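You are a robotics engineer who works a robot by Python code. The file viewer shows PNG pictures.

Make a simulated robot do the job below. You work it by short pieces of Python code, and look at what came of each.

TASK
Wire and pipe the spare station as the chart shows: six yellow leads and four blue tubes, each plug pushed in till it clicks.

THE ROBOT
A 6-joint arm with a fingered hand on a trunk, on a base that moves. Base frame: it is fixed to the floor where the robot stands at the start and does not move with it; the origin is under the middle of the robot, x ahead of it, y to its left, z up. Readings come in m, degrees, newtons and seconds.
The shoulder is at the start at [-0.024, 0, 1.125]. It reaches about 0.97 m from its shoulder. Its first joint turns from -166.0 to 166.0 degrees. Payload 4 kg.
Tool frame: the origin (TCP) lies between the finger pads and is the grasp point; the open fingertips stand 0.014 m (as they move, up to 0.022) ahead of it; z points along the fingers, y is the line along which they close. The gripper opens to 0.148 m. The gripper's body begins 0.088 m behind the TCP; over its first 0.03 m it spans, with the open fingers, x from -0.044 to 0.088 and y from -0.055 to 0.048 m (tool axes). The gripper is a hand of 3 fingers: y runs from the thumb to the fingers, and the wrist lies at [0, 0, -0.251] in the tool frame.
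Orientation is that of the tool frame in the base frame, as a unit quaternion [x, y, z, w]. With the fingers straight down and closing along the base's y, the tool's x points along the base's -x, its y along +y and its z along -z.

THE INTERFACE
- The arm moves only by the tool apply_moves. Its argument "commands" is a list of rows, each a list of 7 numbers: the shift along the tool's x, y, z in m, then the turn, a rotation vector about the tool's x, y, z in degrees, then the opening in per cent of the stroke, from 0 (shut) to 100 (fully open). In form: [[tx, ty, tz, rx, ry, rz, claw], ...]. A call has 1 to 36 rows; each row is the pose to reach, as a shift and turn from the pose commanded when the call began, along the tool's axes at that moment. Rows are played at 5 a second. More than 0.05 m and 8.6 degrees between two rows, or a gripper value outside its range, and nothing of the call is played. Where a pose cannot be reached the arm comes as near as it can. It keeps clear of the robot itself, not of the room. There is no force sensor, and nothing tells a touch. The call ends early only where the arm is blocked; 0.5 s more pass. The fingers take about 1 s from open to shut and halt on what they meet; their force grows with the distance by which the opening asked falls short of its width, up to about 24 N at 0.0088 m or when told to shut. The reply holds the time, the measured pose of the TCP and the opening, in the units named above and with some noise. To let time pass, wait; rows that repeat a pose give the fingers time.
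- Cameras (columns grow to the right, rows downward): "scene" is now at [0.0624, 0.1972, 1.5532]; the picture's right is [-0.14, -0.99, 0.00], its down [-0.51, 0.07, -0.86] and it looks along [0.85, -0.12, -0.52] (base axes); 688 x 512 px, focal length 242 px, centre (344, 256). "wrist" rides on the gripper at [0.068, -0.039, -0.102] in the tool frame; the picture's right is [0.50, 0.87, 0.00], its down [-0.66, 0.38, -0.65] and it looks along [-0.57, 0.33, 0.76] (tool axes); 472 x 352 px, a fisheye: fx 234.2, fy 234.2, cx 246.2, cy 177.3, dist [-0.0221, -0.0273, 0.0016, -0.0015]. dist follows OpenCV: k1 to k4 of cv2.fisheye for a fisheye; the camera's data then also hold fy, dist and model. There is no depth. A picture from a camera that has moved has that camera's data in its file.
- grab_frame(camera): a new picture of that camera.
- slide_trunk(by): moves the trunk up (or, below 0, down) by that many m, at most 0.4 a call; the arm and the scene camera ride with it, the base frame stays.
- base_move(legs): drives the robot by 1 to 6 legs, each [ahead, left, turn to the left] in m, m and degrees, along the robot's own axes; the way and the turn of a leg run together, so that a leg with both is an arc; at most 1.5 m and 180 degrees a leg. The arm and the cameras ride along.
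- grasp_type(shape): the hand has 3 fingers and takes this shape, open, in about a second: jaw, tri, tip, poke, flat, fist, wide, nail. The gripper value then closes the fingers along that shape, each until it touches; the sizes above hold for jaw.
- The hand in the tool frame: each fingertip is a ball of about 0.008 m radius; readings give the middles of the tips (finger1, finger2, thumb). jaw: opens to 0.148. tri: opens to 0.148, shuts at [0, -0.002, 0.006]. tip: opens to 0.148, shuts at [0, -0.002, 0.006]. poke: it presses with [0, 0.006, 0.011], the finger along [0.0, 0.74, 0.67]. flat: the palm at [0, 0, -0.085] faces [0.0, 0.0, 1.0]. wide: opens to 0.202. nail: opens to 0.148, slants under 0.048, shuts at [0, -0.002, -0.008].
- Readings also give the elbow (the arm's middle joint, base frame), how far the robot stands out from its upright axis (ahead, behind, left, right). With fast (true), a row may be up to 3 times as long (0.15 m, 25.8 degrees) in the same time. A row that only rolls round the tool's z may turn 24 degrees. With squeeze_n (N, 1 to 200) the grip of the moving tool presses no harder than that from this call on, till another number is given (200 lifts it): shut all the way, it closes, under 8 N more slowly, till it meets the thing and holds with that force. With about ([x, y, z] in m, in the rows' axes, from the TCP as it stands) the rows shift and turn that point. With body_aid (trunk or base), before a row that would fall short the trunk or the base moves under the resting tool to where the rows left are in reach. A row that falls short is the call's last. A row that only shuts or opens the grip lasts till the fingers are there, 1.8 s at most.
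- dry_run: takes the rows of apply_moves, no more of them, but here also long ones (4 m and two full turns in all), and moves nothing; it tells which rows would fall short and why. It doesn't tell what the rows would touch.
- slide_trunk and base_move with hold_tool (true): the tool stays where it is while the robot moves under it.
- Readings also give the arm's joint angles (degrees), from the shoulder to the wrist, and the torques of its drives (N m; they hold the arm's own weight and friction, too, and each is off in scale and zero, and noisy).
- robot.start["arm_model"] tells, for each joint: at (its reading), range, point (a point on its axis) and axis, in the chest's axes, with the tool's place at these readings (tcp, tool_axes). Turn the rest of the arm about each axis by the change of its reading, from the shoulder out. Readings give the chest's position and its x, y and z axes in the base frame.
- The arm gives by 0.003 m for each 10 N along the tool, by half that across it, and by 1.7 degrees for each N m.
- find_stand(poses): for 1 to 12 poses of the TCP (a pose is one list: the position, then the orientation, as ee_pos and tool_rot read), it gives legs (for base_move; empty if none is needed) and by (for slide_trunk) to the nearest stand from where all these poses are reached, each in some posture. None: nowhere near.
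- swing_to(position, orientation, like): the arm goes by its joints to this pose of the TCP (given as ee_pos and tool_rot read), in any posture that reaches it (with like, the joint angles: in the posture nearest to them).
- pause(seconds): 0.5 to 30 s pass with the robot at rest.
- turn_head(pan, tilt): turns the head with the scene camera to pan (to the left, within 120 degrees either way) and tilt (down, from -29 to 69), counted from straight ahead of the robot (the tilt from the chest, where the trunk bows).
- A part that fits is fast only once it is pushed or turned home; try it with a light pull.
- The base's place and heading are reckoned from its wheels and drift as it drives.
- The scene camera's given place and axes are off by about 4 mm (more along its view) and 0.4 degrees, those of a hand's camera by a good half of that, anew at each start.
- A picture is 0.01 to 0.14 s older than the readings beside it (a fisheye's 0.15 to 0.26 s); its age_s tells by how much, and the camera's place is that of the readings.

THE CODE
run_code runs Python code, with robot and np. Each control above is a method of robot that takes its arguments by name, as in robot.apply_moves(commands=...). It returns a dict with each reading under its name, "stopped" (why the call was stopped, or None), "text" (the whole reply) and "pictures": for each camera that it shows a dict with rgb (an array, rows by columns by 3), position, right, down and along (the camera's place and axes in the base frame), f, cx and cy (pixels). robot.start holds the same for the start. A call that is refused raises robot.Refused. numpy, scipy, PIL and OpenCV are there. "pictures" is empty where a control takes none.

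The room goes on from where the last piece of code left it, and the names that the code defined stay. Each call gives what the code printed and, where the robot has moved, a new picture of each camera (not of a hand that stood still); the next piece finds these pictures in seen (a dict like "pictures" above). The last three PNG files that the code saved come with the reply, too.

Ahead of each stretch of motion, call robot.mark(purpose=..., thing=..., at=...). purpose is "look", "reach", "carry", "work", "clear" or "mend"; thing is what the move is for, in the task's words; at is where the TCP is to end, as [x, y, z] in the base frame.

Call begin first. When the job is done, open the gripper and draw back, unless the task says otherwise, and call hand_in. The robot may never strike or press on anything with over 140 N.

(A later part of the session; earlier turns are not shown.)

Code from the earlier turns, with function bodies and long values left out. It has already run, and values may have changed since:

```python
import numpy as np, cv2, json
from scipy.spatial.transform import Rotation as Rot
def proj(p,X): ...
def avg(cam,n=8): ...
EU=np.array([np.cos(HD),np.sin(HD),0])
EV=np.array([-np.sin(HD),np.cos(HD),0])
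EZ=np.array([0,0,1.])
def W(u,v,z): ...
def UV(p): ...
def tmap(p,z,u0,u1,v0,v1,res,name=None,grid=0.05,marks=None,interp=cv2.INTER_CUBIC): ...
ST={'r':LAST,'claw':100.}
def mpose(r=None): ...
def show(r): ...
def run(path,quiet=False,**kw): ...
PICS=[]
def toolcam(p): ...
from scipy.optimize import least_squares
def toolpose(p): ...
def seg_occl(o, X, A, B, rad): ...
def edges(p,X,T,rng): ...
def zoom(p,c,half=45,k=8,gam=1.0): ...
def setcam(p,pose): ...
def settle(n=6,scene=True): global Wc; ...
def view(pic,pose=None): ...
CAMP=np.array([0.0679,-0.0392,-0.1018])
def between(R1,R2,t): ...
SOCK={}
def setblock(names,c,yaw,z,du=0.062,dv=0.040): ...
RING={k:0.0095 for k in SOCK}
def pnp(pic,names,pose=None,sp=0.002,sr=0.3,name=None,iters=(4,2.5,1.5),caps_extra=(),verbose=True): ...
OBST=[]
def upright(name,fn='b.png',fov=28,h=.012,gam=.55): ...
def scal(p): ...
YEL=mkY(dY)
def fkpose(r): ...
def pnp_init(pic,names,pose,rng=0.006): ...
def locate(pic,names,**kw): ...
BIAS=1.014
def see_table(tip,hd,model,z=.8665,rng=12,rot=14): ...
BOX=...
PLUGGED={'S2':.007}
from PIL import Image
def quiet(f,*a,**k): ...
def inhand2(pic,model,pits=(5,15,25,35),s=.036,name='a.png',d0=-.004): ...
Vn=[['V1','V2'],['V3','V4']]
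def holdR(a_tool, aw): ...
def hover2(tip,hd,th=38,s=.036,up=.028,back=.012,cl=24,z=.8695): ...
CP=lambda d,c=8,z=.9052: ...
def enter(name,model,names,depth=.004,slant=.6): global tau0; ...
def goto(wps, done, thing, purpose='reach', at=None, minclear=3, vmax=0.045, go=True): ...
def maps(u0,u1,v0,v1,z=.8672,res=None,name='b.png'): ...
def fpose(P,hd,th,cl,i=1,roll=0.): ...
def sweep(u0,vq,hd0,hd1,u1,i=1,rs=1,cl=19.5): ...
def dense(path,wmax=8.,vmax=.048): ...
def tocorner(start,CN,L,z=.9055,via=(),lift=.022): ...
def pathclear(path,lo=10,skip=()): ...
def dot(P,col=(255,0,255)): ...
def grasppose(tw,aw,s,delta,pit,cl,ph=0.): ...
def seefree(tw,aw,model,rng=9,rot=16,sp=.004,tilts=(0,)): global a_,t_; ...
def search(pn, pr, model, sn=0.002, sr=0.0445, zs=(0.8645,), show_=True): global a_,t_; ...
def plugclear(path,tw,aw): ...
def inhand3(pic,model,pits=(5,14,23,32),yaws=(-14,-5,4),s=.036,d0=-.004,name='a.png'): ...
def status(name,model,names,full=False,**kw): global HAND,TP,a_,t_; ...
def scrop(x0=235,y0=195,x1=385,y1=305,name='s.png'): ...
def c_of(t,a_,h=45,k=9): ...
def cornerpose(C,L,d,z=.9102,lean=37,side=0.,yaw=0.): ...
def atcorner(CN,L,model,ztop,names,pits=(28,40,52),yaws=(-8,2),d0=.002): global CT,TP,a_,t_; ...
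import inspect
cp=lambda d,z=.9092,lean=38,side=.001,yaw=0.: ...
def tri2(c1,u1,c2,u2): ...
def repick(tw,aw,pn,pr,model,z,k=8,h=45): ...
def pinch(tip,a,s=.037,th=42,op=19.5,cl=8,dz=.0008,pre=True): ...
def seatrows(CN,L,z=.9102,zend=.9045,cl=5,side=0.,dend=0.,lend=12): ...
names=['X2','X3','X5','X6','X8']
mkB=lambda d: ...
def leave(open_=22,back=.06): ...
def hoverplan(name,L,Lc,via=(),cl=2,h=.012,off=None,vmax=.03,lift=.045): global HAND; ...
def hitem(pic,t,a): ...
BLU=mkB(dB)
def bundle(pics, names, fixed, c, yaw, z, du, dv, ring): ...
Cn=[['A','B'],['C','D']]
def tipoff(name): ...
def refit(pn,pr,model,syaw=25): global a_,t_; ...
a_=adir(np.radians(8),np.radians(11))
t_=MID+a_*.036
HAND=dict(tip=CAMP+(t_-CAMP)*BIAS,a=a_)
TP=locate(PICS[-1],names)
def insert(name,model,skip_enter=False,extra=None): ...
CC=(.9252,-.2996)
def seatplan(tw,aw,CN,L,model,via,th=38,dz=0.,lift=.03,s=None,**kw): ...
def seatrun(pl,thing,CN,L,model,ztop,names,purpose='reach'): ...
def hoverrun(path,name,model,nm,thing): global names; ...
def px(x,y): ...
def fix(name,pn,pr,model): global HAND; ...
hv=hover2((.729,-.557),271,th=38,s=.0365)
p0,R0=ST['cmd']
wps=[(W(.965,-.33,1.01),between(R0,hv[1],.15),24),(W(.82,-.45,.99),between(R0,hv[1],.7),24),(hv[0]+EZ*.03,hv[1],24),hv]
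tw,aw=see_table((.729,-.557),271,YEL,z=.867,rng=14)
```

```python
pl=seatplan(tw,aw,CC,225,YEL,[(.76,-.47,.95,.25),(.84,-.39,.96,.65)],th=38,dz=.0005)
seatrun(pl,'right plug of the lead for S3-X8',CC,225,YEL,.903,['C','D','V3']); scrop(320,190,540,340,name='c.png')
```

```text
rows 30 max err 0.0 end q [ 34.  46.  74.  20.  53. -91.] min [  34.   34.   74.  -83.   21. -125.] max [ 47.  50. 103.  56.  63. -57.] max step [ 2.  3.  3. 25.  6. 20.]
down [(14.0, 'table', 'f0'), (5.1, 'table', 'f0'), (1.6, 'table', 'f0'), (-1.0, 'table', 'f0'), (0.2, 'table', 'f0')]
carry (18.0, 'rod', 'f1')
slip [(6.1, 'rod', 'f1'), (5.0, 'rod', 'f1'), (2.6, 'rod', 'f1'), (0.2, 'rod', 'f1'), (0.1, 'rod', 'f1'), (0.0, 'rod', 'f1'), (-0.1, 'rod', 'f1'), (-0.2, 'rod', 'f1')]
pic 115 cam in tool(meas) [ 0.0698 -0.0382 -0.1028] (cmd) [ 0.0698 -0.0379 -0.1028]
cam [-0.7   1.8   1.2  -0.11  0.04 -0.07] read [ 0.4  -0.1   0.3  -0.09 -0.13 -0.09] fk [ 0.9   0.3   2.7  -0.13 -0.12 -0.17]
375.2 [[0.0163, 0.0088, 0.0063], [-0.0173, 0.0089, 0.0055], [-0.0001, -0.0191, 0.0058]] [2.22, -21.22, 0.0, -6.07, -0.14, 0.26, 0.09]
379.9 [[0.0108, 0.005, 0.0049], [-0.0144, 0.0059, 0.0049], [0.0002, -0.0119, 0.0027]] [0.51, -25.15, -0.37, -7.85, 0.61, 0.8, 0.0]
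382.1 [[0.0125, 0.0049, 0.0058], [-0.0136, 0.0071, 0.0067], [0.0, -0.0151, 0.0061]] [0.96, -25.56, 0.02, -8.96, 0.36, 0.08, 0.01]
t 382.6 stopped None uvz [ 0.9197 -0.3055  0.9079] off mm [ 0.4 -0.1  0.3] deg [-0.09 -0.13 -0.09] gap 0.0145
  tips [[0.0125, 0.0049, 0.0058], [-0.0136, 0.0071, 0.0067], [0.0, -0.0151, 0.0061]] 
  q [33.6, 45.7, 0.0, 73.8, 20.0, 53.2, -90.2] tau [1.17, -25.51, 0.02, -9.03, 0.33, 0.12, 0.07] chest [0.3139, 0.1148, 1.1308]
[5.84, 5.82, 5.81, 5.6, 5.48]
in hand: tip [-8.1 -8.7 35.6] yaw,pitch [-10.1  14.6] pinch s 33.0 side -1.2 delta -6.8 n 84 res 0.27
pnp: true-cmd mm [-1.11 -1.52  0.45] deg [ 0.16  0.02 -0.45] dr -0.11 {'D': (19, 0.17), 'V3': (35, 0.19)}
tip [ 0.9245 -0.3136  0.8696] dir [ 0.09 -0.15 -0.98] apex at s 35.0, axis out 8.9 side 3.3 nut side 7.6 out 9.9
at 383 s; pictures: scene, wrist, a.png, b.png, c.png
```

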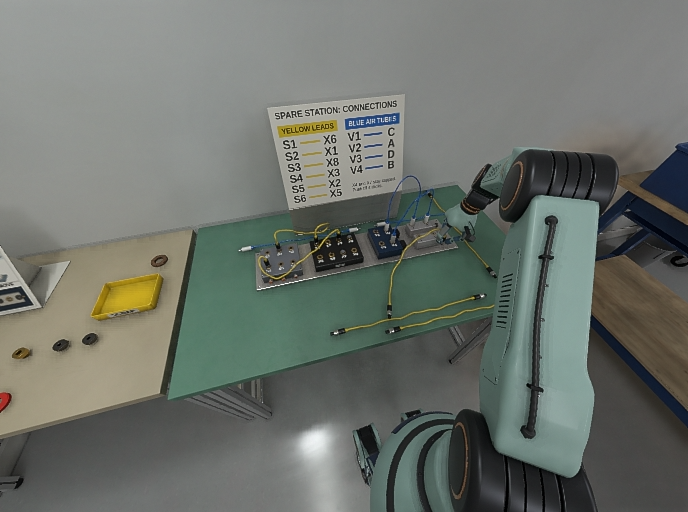

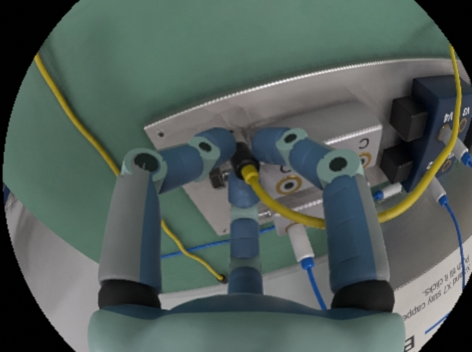

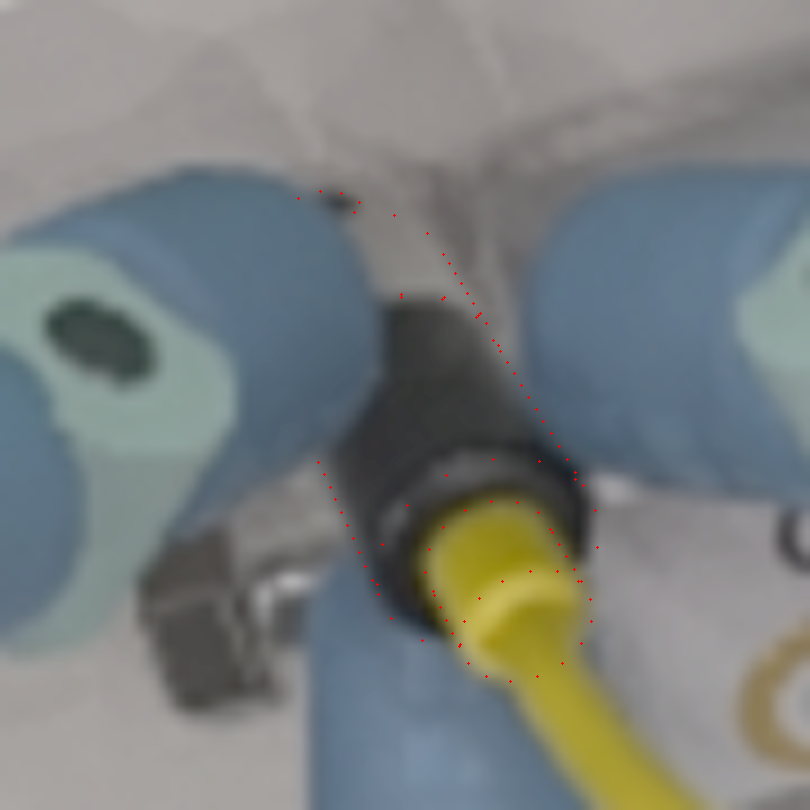

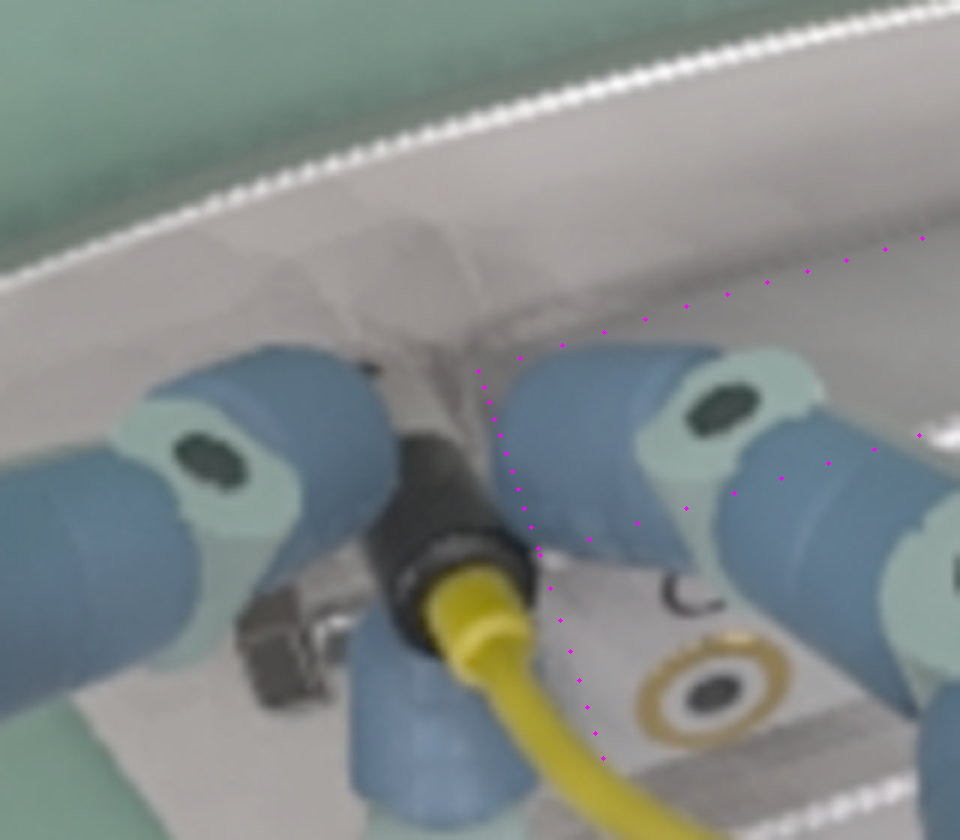

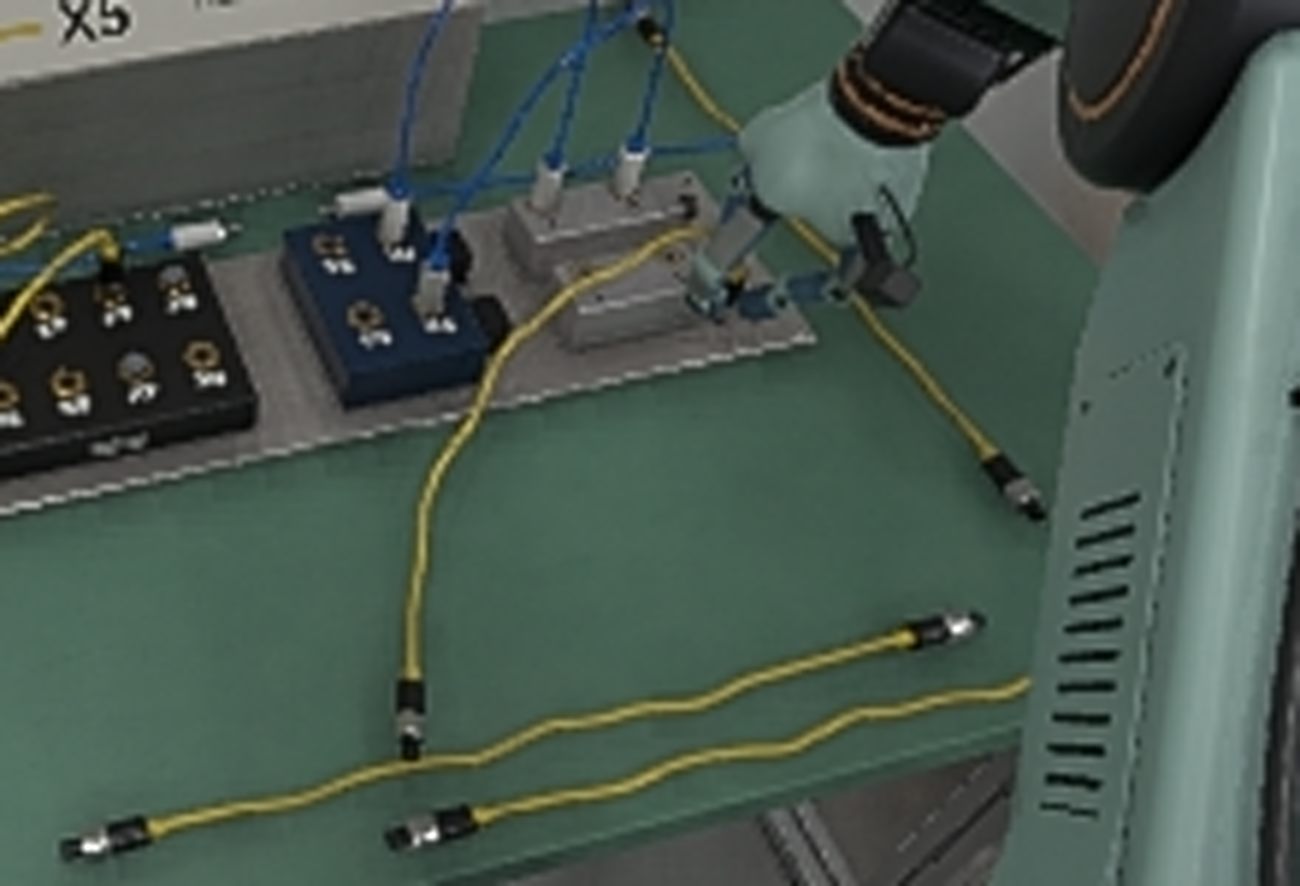

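```python
def hoverrun(path,name,model,nm,thing):
    global names,t_,a_
    names=nm
    robot.mark(purpose="carry",thing=thing,at=[float(x) for x in path[-1][0]])
    run(path,quiet=True,squeeze_n=15); settle(4,True); show(ST['r'])
    status(name,model,names,full=True,pits=(2,12,22),yaws=(-14,-4,6),d0=-.007,s=.034); upright(name)
path=hoverplan('X8',255,225,via=[(.875,-.27,1.03,.1),(.865,-.12,1.07,.5),(.93,-.005,1.03,.9)],off=W(.0005,-.002,.001),vmax=.04)
hoverrun(path,'X8',YEL,['X2','X5','X6','X8','V1','V3'],'right plug of the lead for S3-X8'); scrop(240,200,460,350,name='c.png')
```

```text
rows 17 max err 0.0 end q [  4.  41.  74.  15.  64. -87.] min [  4.  19.  74.  14.  53. -91.] max [ 34.  46.  92.  20.  68. -85.] max step [4. 5. 4. 1. 3. 1.]
clear (31.8, 'X3', 'f1') hover (31.8, 'X3', 'f1') seated [(10.4, 'X', 'f2'), (17.6, 'capX7', 'f0'), (24.0, 'capX4', 'f1'), (26.3, 'X3', 'f1')]
nose [[0.921, -0.31, 0.888], [0.9, -0.293, 0.952], [0.876, -0.24, 1.0], [0.87, -0.163, 1.02], [0.884, -0.089, 1.02], [0.921, -0.021, 0.997], [0.952, 0.01, 0.942], [0.959, 0.014, 0.91]]
pic 116 cam in tool(meas) [ 0.0672 -0.0378 -0.102 ] (cmd) [ 0.0684 -0.038  -0.1023]
cam [-0.3   1.4   0.8   0.16  0.09 -0.02] read [-1.2   0.5   0.7   0.24 -0.06  0.06] fk [ 0.4   1.    1.8   0.23 -0.01  0.03]
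t 387.0 stopped None uvz [0.9577 0.0137 0.9491] off mm [-1.2  0.5  0.7] deg [ 0.24 -0.06  0.06] gap 0.0153
  tips [[0.0095, 0.0042, 0.0051], [-0.013, 0.0072, 0.0053], [0.001, -0.0129, 0.0043]] 
  q [4.0, 41.1, 0.0, 73.6, 15.0, 64.6, -87.3] tau [0.24, -25.37, -0.15, -8.88, 0.15, 0.24, 0.09] chest [0.3139, 0.1148, 1.1308]
pnp: true-cmd mm [ 0.85 -2.76  0.54] deg [ 0.69  0.22 -0.32] dr -0.15 {'X2': (23, 0.18), 'X5': (16, 0.19), 'X6': (19, 0.06), 'X8': (24, 0.31), 'V1': (29, 0.08), 'V3': (36, 0.07)}
[5.54, 5.51, 5.15, 5.07, 5.07]
in hand: tip [-6.7 -6.5 35. ] yaw,pitch [-6.5 11.7] pinch s 32.0 side -0.5 delta -6.0 n 62 res 0.18
tip-socket mm [ 3.33 -0.38 12.17] dir [-0.03   0.018 -0.999]
at 387 s; pictures: scene, wrist, a.png, b.png, c.png
```

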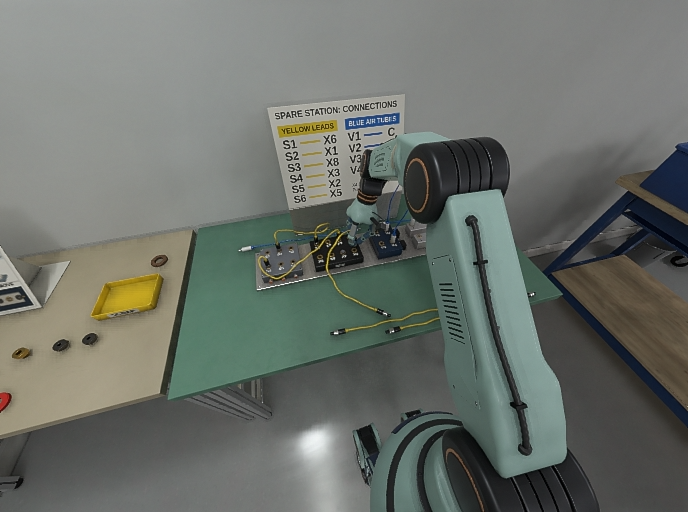

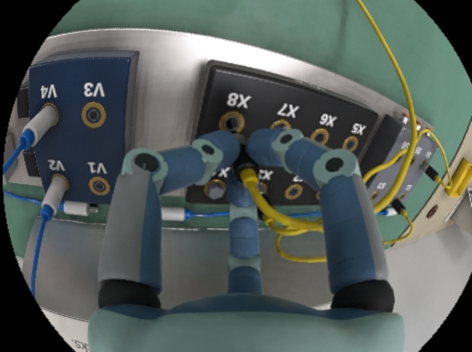

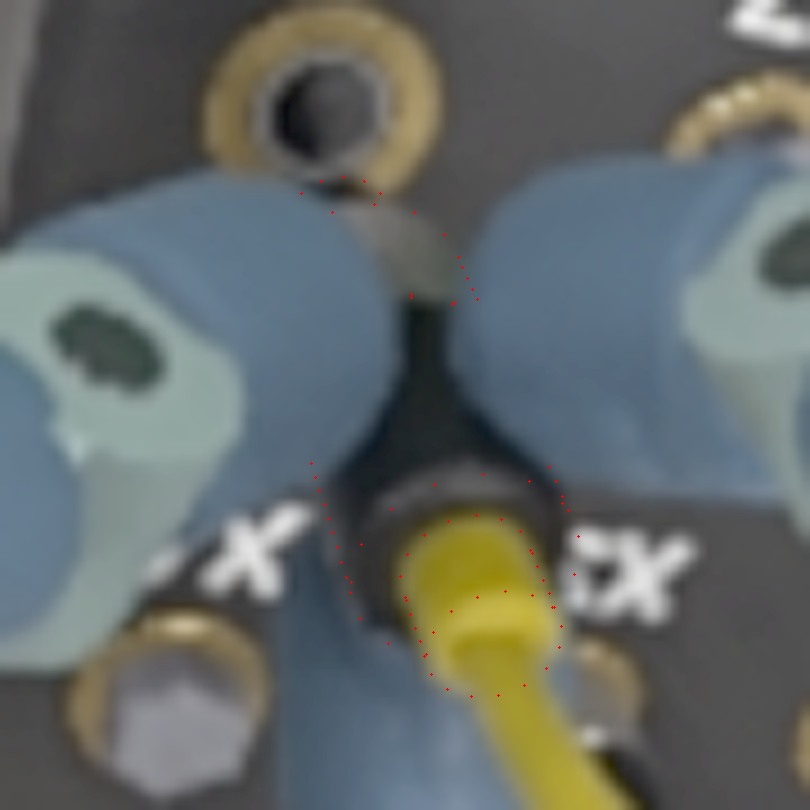

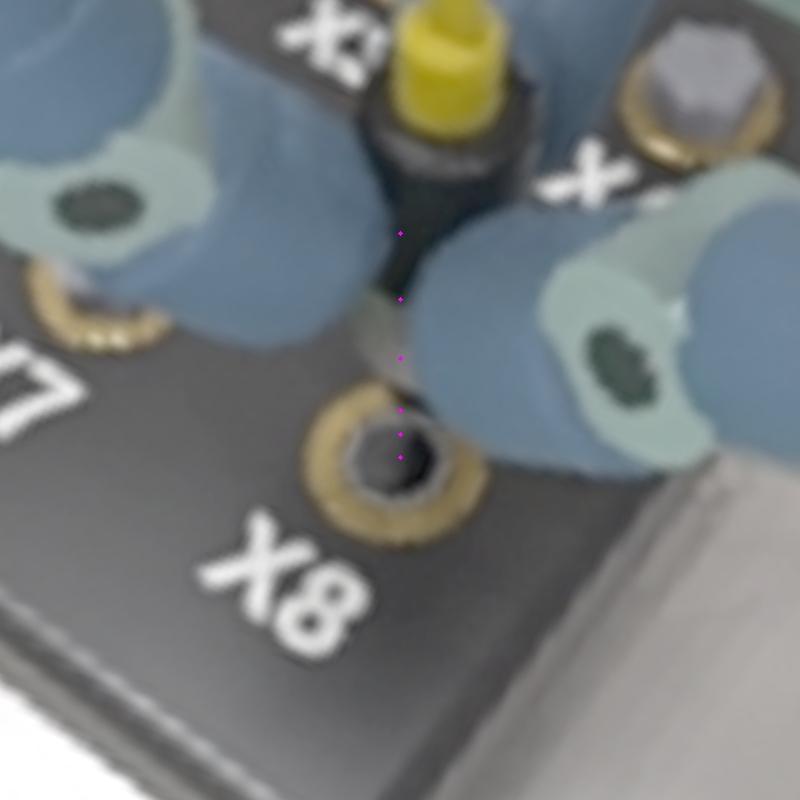

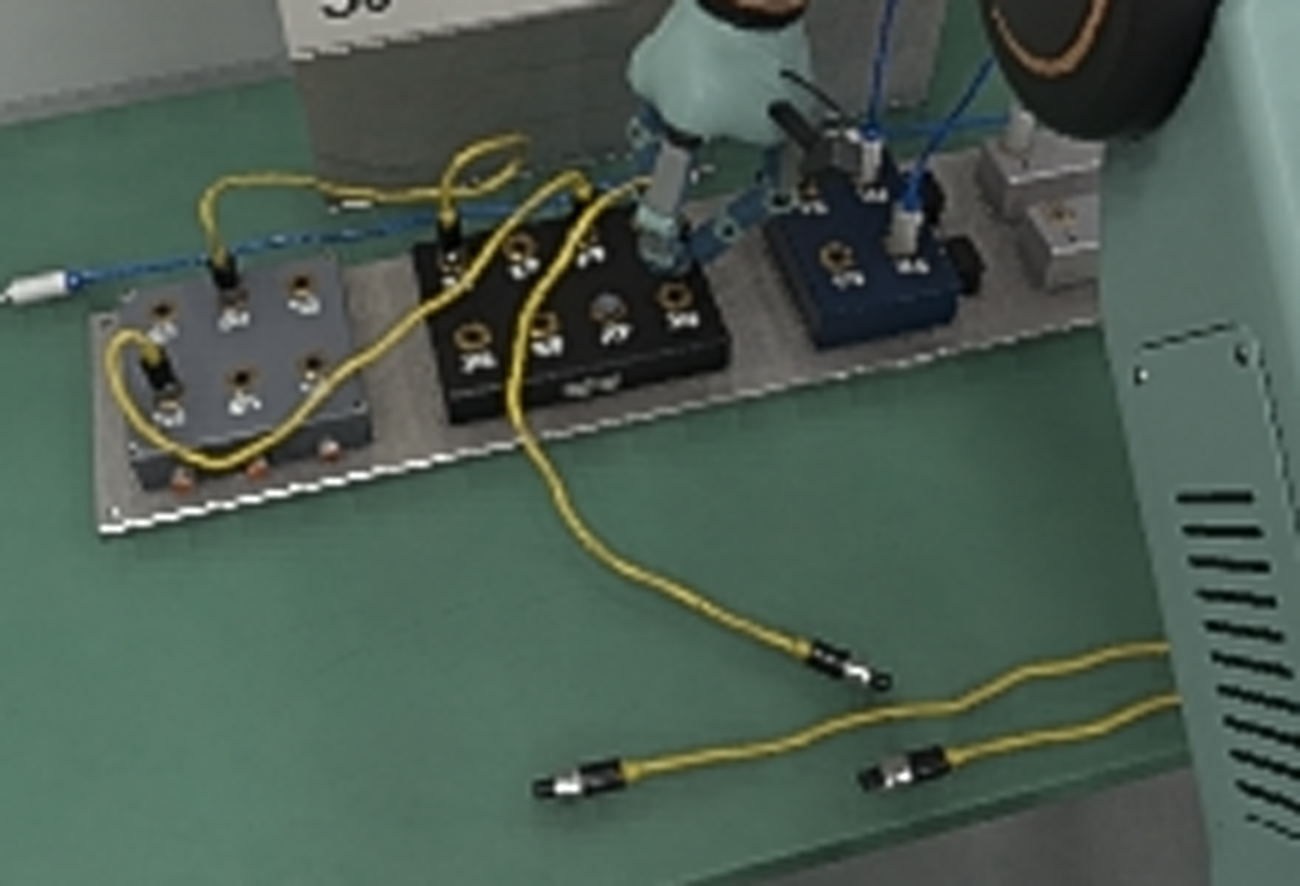

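```python
from scipy.sparse import lil_matrix
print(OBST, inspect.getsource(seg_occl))
Sn=[['S1','S2','S3'],['S4','S5','S6']]; Xn=[['X1','X2','X3','X4'],['X5','X6','X7','X8']]
BL=[Sn,Xn,Vn,Cn]; ALL=[k for b in BL for row in b for k in row]
for k in ('X4','X7'): RING[k]=RING['X1']
WHEN=dict(S2=0,X1=0,S4=0,X3=87,V2=93,A=99,V4=105,B=112)
def obst(i):
    return [(SOCK[k]+EZ*.004,SOCK[k]+EZ*.036,.0078) for k,j in WHEN.items() if i>=j]+[(SOCK[k]+EZ*.002,SOCK[k]+EZ*.005,.0075) for k in('X4','X7')]
an=np.radians(np.arange(0,360,12)); DD=np.cos(an)[:,None]*EU+np.sin(an)[:,None]*EV; TT=np.vstack([-np.sin(an)[:,None]*EU+np.cos(an)[:,None]*EV]*len(ALL))
SAVE=({k:v.copy() for k,v in SOCK.items()},dict(RING))
g0=[]
for b in BL:
    fl=[k for row in b for k in row]; c=UV(np.mean([SOCK[k] for k in fl],0)); g0+=[c[0],c[1],c[2],RING[fl[1]]-.0002]
g0=np.array(g0+[-.009/20]); ng=len(g0)
def gpts(g):
    X=[]
    for i,b in enumerate(BL):
        setblock(b,g[4*i:4*i+2],g[-1]*20,g[4*i+2],.062,.056 if b is Cn else .040); X+=[SOCK[k]+g[4*i+3]*DD for row in b for k in row]
    return np.vstack(X)
use=[(81,['S5','S6','X5','X2','S3']),(82,['X2','X3','X5','X6','X8']),(83,['X2','X5','X6','X8','S6']),(84,['S6','X5','X2','S3']),(85,['X2','X5','X6','X8']),(88,['X2','X5','X6','X8']),(90,['V1','V3','V4','X8']),(91,['V1','V2','V3','V4']),(96,['B','D','V4']),(97,['A','B','C','D']),(100,['C','D']),(103,['V1','V3','X8']),(107,['V1','V3','X8']),(110,['B','C','D']),(116,['X2','X5','X6','X8'])]
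x=np.r_[g0,np.zeros(6*len(use))]; rd=[]
for j,(i,nm) in enumerate(use):
    ps=quiet(locate,PICS[i],nm); cm=PICS[i]['cmd']; x[ng+6*j:ng+6*j+3]=ps[0]-cm[0]; x[ng+6*j+3:ng+6*j+6]=Rot.from_matrix(ps[1]@cm[1].T).as_rotvec()/5
    pr=toolpose(PICS[i]['W']); rd.append(np.r_[pr[0]-cm[0],Rot.from_matrix(pr[1]@cm[1].T).as_rotvec()/5])
rd=np.array(rd); pose=lambda x,j:(PICS[use[j][0]]['cmd'][0]+x[ng+6*j:ng+6*j+3],Rot.from_rotvec(x[ng+6*j+3:ng+6*j+6]*5).as_matrix()@PICS[use[j][0]]['cmd'][1])
for rng in (3,2,1.3):
    X=gpts(x[:ng]); obs=[]
    for j,(i,_) in enumerate(use):
        p,caps=view(PICS[i],pose(x,j)); v=np.ones(len(X),bool)
        for A,B,rd_ in caps+obst(i): v&=~seg_occl(p['position'],X,A,B,rd_+.001)
        uv=proj(p,X); dv=X-p['position']; dist=np.linalg.norm(dv,axis=1)
        v&=(uv[:,0]>3)&(uv[:,0]<468)&(uv[:,1]>3)&(uv[:,1]<348)&(np.hypot(uv[:,0]-246,uv[:,1]-177)<228)&~((uv[:,1]>292)&(uv[:,0]>85)&(uv[:,0]<408))&(dist<.24)&(-dv[:,2]/dist>.5)
        e,nr,ok,gm=edges(p,X,TT,rng); m=v&ok; obs.append((m,e[m],nr[m],{k:v_ for k,v_ in PICS[i]['W'].items() if k not in('rgb','_f')}))
    def f(x):
        X=gpts(x[:ng]); out=[]
        for j,(m,e,nr,cam) in enumerate(obs):
            r_=((proj(setcam(cam,pose(x,j)),X[m])-e)*nr).sum(1)/.3; y=x[ng+6*j:ng+6*j+6]-rd[j]
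            out+=[np.sign(r_)*np.sqrt(np.log1p(r_**2))*.6,y[:3]/.0025,np.degrees(y[3:]*5)/.25]
        return np.concatenate(out+[(x[:ng]-g0)/.003])
    Sx=lil_matrix((len(f(x)),len(x)),dtype=int); r0=0
    for j,(m,*_) in enumerate(obs): n=m.sum()+6; Sx[r0:r0+n,:ng]=1; Sx[r0:r0+n,ng+6*j:ng+6*j+6]=1; r0+=n
    Sx[r0:,:ng]=1
    s=least_squares(f,x,x_scale=1e-3,jac_sparsity=Sx,max_nfev=25,tr_options=dict(atol=1e-10,btol=1e-10)); x=s.x; print(s.cost,len(s.fun))
gpts(x[:ng]); print(np.round((x[:ng-1]-g0[:-1]).reshape(4,4)*1000,2),x[ng-1]*20, x[:ng-1].reshape(4,4)[:,2:])
for j,(i,_) in enumerate(use): print(i,obs[j][0].sum(),np.round(UV(x[ng+6*j:ng+6*j+3])*1000,1),np.round(UV(np.degrees((x[ng+6*j+3:ng+6*j+6]-rd[j][3:])*5)),2))
```

```text
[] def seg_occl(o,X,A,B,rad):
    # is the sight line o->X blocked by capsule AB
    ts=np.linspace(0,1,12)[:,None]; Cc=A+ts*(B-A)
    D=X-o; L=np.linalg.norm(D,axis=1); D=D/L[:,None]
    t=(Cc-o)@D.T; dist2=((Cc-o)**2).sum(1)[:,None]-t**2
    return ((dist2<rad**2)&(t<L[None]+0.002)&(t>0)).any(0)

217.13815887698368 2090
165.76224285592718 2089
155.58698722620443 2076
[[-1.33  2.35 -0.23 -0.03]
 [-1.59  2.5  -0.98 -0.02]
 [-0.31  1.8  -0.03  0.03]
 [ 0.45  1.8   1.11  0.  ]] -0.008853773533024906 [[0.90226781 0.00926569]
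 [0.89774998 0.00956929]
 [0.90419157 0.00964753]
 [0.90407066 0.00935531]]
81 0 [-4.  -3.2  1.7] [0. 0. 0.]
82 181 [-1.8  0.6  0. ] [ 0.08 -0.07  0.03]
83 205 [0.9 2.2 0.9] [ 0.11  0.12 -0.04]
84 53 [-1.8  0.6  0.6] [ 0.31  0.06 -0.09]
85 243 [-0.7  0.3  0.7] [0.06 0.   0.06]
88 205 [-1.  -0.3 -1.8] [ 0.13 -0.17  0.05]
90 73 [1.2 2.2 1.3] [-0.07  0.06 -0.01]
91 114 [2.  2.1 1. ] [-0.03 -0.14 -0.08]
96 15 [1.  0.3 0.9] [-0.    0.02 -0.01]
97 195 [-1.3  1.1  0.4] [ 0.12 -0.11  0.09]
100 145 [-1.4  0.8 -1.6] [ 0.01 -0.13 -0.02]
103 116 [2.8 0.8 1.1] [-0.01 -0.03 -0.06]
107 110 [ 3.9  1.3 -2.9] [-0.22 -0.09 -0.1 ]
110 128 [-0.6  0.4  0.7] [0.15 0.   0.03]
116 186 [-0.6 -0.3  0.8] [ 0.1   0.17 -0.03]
at 387 s; pictures: none, as the robot has not moved
```

```python
G=x[:ng].copy(); dG=(x[:ng-1]-g0[:-1]).reshape(4,4)
for i,b in enumerate(BL):
    for row in b:
        for k in row: RING[k]=G[4*i+3]
def shiftbox(k,d): b=BOX[k]; BOX[k]=(b[0]+d[0],b[1]+d[0],b[2]+d[1],b[3]+d[1],b[4],b[5]+d[2])
for ks,d in ((['S','stubs'],dG[0]),(['X','capX4','capX7'],dG[1]),(['V'],dG[2]),(['cyl','cyl2','rod'],dG[3]*[1,1,.5,0])):
    for k in ks: shiftbox(k,d)
def near(pic,maxd=.22):
    p=setcam(pic['W'],pic['cmd']); out=[]
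    for k in ALL:
        dv=SOCK[k]-p['position']; d=np.linalg.norm(dv); uv=proj(p,SOCK[k])
        if d<maxd and -dv[2]/d>.55 and 5<uv[0]<467 and 5<uv[1]<290: out.append(k)
    return out
def locate(pic,names=None,**kw):
    global OBST
    OBST=[(SOCK[k]+EZ*.004,SOCK[k]+EZ*.036,.0078) for k in PLUGGED]+[(SOCK[k]+EZ*.002,SOCK[k]+EZ*.005,.0075) for k in('X4','X7')]
    nm=near(pic); free=[k for k in nm if k not in PLUGGED] 
    R=toolpose(pic['W'])[1]; R=between(R,fkpose(pic['r'])[1],.5)
    p1=(toolpose(pic['W'])[0]+fkpose(pic['r'])[0]+mpose(pic['r'])[0])/3-EZ*.003
    return pnp(pic,nm,pose=pnp_init(pic,free if len(free)>1 else nm,(p1,R),rng=.005),sp=0.004,sr=.2,iters=(2.5,1.5,1.2),**kw)
status('X8',YEL,names); upright('X8')
```

```text
pnp: true-cmd mm [-0.63 -0.3   0.72] deg [ 0.26  0.22 -0.03] dr 0.04 {'X3': (4, 0.08), 'X4': (21, 0.2), 'X6': (19, 0.17), 'X7': (15, 0.08), 'X8': (26, 0.07), 'V1': (31, 0.07), 'V2': (22, 0.08), 'V3': (36, 0.07), 'V4': (22, 0.08)}
in hand: tip [-6.7 -6.5 34.9] yaw,pitch [-6.6 11.7] pinch s 32.0 side -0.5 delta -6.0 n 62 res 0.16
tip-socket mm [ 3.45 -0.7  13.35] dir [-0.03  0.01 -1.  ]
at 387 s; pictures: a.png, b.png
```

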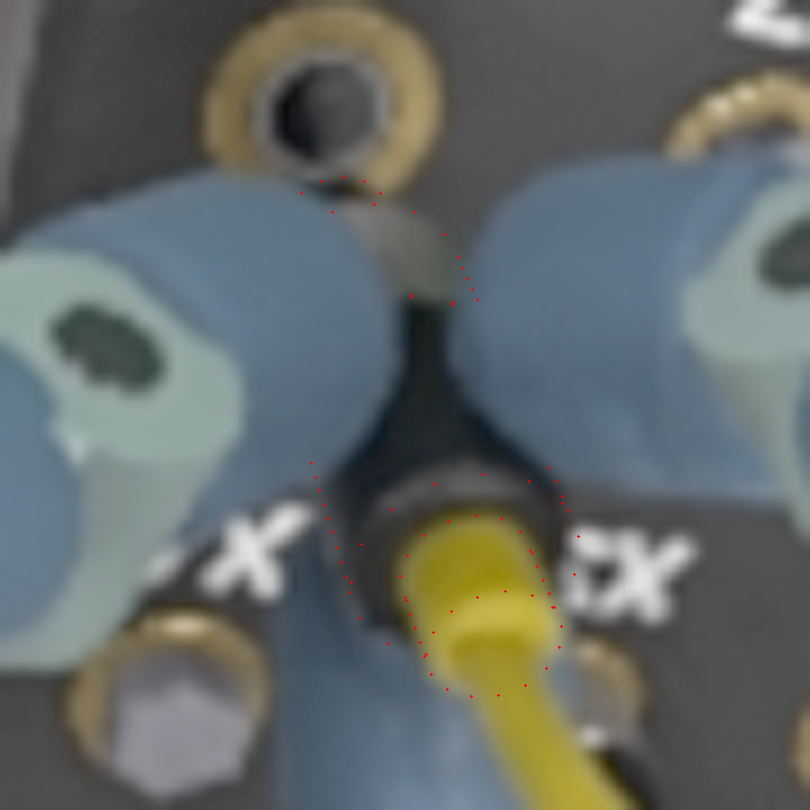

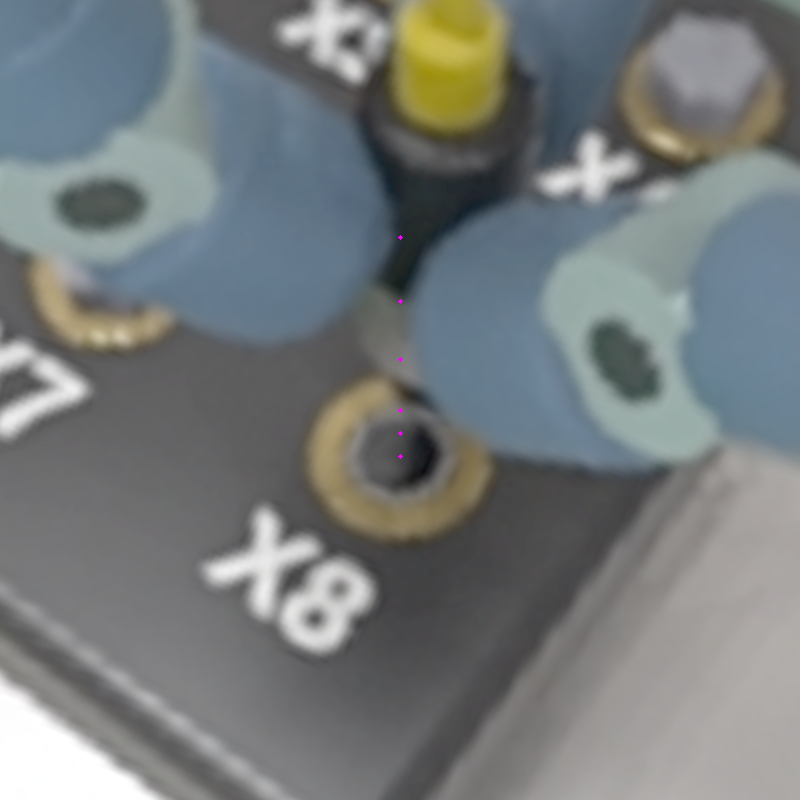

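```python
insert('X8',YEL)
```

```text
pic 117 cam in tool(meas) [ 0.0665 -0.0373 -0.1017] (cmd) [ 0.0673 -0.0368 -0.1039]
cam [1.2  1.9  2.4  0.09 0.09 0.02] read [-0.4   0.3   2.4   0.06 -0.04  0.01] fk [ 1.1   0.6   3.4   0.05 -0.06 -0.07]
t 389.1 stopped None uvz [0.9539 0.0146 0.9334] off mm [-0.4  0.3  2.4] deg [ 0.06 -0.04  0.01] gap 0.0156
  tips [[0.0102, 0.0035, 0.0054], [-0.014, 0.0057, 0.0054], [0.0004, -0.0113, 0.0047]] 
  q [3.7, 40.5, 0.0, 77.5, 15.0, 59.5, -88.0] tau [0.35, -22.42, 0.08, -7.58, -0.05, 0.18, 0.04] chest [0.3138, 0.1148, 1.1308]
pnp: true-cmd mm [-0.45  0.06  2.83] deg [ 0.12  0.2  -0.02] dr 0.05 {'X3': (9, 0.09), 'X4': (16, 0.16), 'X8': (12, 0.16), 'V1': (36, 0.08), 'V2': (22, 0.2), 'V3': (36, 0.08), 'V4': (22, 0.07)}
in hand: tip [-5.7 -6.6 32.4] yaw,pitch [-5.9 12.6] pinch s 29.1 side -0.4 delta -5.1 n 62 res 0.15
tip-socket mm [-0.64 -0.26  0.67] dir [-0.014 -0.015 -1.   ]
F 4.5
pic 118 cam in tool(meas) [ 0.0688 -0.0401 -0.1021] (cmd) [ 0.0692 -0.0379 -0.11  ]
cam [-0.   -0.1   8.7   0.08 -0.25  0.03] read [ 1.4   0.5   8.7   0.07 -0.4  -0.03] fk [ 1.1  -0.8   9.7   0.11 -0.4  -0.13]
t 391.0 stopped None uvz [0.9557 0.0148 0.9229] off mm [1.4 0.5 8.7] deg [ 0.07 -0.4  -0.03] gap 0.0151
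  tips [[0.0091, 0.0041, 0.0042], [-0.0127, 0.0065, 0.0056], [0.0, -0.0105, 0.0039]] 
  q [3.8, 41.4, 0.0, 77.7, 15.3, 58.2, -88.5] tau [-1.39, -12.89, -0.21, -2.62, -0.14, -0.98, 0.01] chest [0.3125, 0.1139, 1.1301]
pnp: true-cmd mm [-0.41 -1.19  9.42] deg [ 0.1  -0.09 -0.16] dr 0.04 {'X3': (10, 0.16), 'X4': (16, 0.13), 'X8': (5, 0.17), 'V1': (35, 0.18), 'V2': (22, 0.13), 'V3': (36, 0.17), 'V4': (21, 0.17)}
in hand: tip [-4.5 -4.3 32.2] yaw,pitch [-3.4 11.7] pinch s 28.8 side -0.5 delta -3.9 n 53 res 0.18
tip-socket mm [-1.03  0.97 -8.72] dir [-0.048  0.01  -0.999]
F 19.1
pic 119 cam in tool(meas) [ 0.0668 -0.0377 -0.1021] (cmd) [ 0.0665 -0.0378 -0.1002]
cam [ 1.5   1.1  -1.7  -0.12  0.12 -0.05] read [ 0.1   0.2  -2.   -0.02  0.11 -0.09] fk [ 0.8   0.7  -2.8  -0.11  0.12 -0.06]
t 392.5 stopped None uvz [0.9544 0.0144 0.9257] off mm [ 0.1  0.2 -2. ] deg [-0.02  0.11 -0.09] gap 0.0142
  tips [[0.0083, 0.002, 0.0038], [-0.0128, 0.0071, 0.0039], [-0.0001, -0.0107, 0.0038]] 
  q [3.6, 41.1, 0.0, 77.7, 14.9, 58.8, -88.0] tau [-2.07, -30.46, -0.23, -12.86, 0.96, 0.54, 0.08] chest [0.3143, 0.1149, 1.1293]
pnp: true-cmd mm [-0.03 -0.27 -1.8 ] deg [-0.07  0.37 -0.09] dr 0.05 {'X3': (8, 0.07), 'X4': (17, 0.16), 'X8': (6, 0.06), 'V1': (36, 0.16), 'V2': (22, 0.08), 'V3': (36, 0.08), 'V4': (22, 0.08)}
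F -7.8
==> pulled: hand rose 2.3 mm
at 392 s; pictures: scene, wrist, a.png, b.png
```

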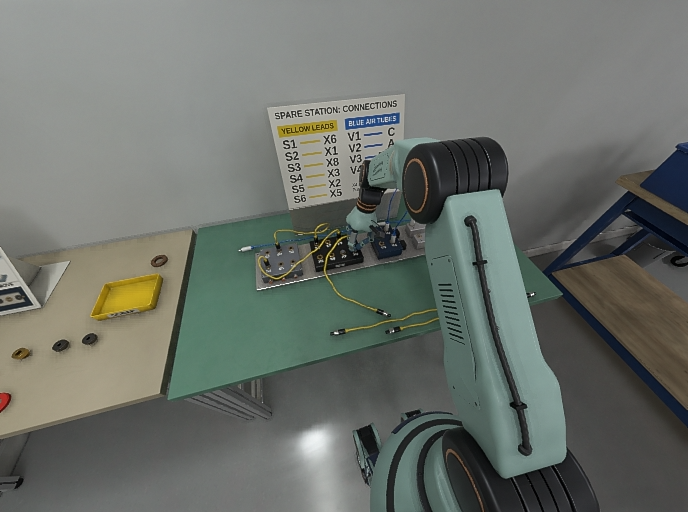

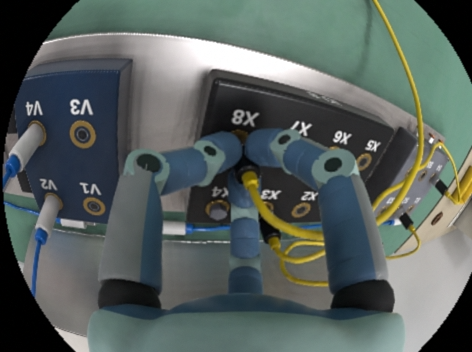

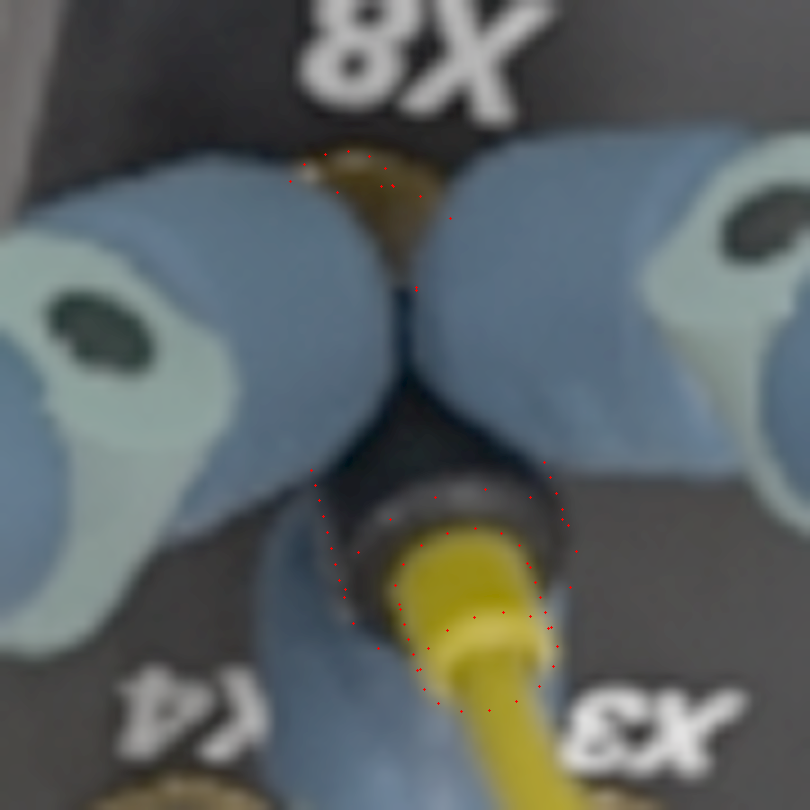

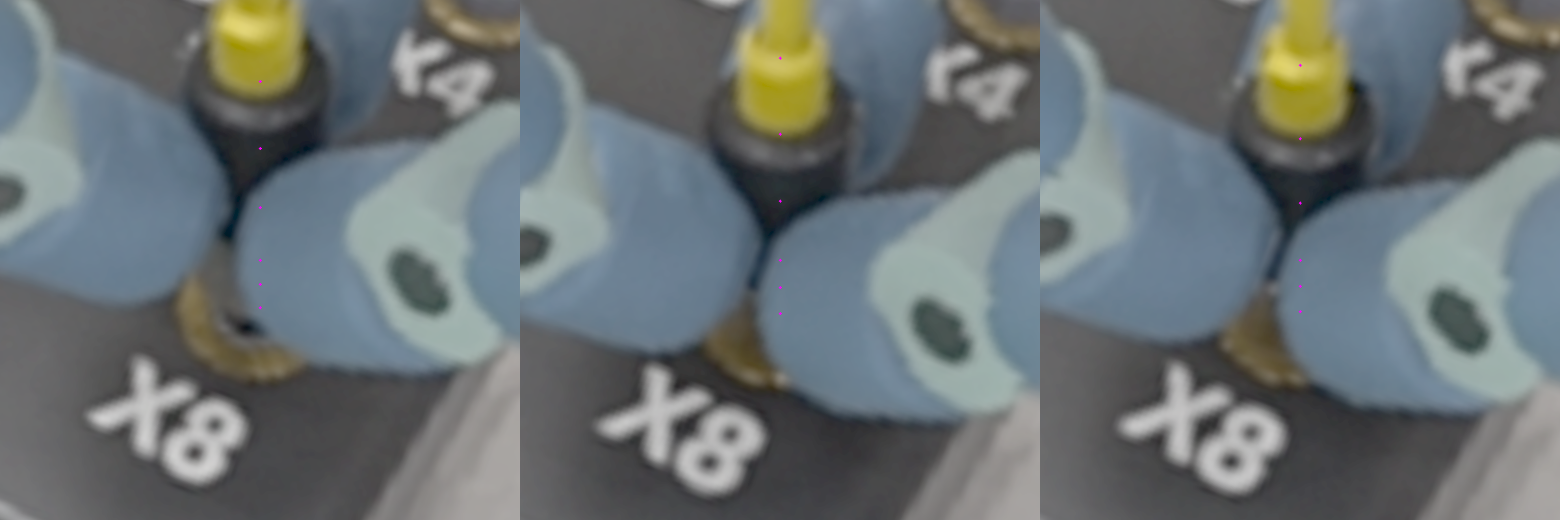

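```python
T83=pose(x,2); T116=pose(x,14); T85=pose(x,4)
ims=[tmap(view(PICS[83],T83)[0],.8975,.895,.965,.12,.19,.00014,None,grid=.01),tmap(view(PICS[116],T116)[0],.8975,.895,.965,-.035,.035,.00014,None,grid=.01),tmap(view(PICS[85],T85)[0],.8975,.895,.965,.12,.19,.00014,None,grid=.01)]
Image.fromarray((255*(np.clip(np.hstack(ims),0,255)/255.)**.6).astype(np.uint8)).save('b.png')
S8=avg('scene',6); Sc=scal(S8); tmap(Sc,.867,.64,.94,-.16,.2,.0004,'a.png',grid=.02);
```

```text
at 392 s; pictures: b.png, a.png
```

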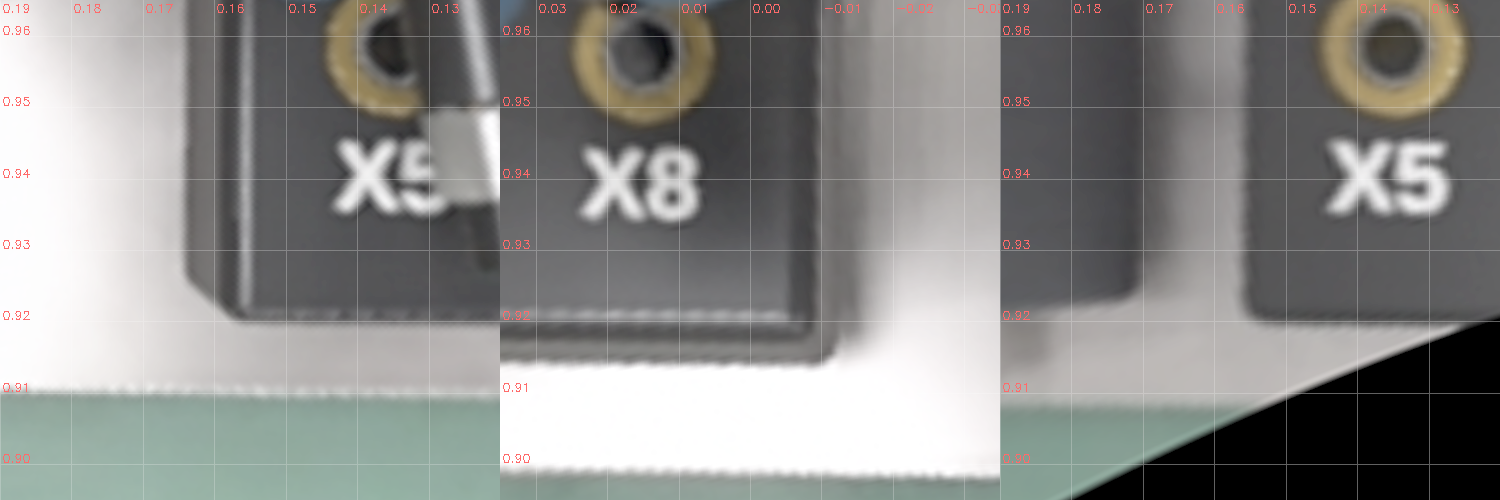

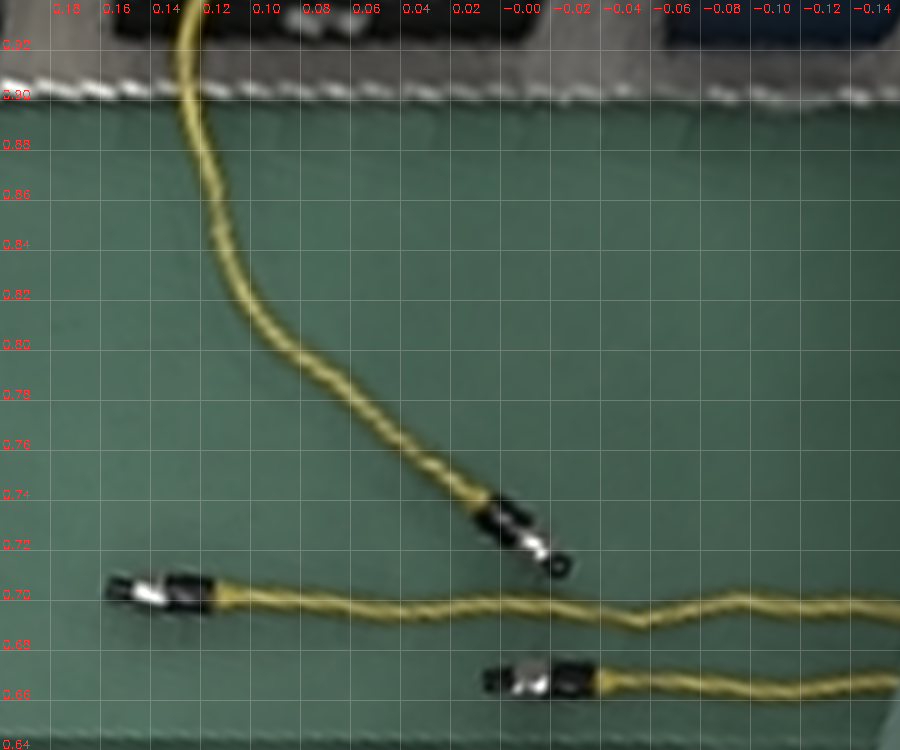

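```python
BOX['X']=(.9185,1.0415,-.009,.157,.85,.8978)
hv=hover2((.712,-.025),233,th=38,s=.034,back=.009)
p0,R0=ST['cmd']
wps=[(W(.93,-.02,1.02),between(R0,hv[1],.1),24),(W(.80,-.02,.99),between(R0,hv[1],.7),24),(hv[0]+EZ*.03,hv[1],24),hv]
goto(wps,'right plug of the lead for S3-X8','left plug of the lead for S3-X8')
tw,aw=see_table((.712,-.025),233,YEL,z=.867,rng=14); scrop(240,200,460,350,name='c.png')
```

```text
rows 13 max err 0.0 end q [-16.  34. 109. -26.  65. -18.] min [-16.  24.  76. -26.  59. -88.] max [  5.  41. 109.  15.  68. -18.] max step [ 4.  5.  7.  7.  4. 11.]
clear [(-0.7, 'X8', 'f1'), (6.7, 'X8', 'f1'), (10.6, 'X8', 'f1'), (26.6, 'X8', 'f1')] (26.8, 'table', 'f0')
pic 120 cam in tool(meas) [ 0.069  -0.04   -0.1012] (cmd) [ 0.0686 -0.0402 -0.1028]
cam [-1.    0.1   1.4  -0.06  0.09 -0.17] read [ 0.7   0.4   1.3   0.06 -0.1  -0.24] fk [ 0.3   2.    0.3   0.01 -0.05 -0.3 ]
t 396.7 stopped None uvz [0.7363 0.0067 0.9089] off mm [0.7 0.4 1.3] deg [ 0.06 -0.1  -0.24] gap 0.035
  tips [[0.0221, 0.0119, 0.0059], [-0.0214, 0.0117, 0.0065], [-0.0001, -0.0252, 0.0059]] 
  q [-15.8, 33.6, 0.0, 108.3, -26.1, 65.5, -18.2] tau [-0.5, -20.79, 0.13, -5.35, -0.12, 0.85, 0.0] chest [0.3132, 0.1157, 1.1289]
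tip [ 0.7096 -0.0254  0.867 ] dir -128.5 n 88 res 0.13
at 397 s; pictures: scene, wrist, a.png, c.png
```

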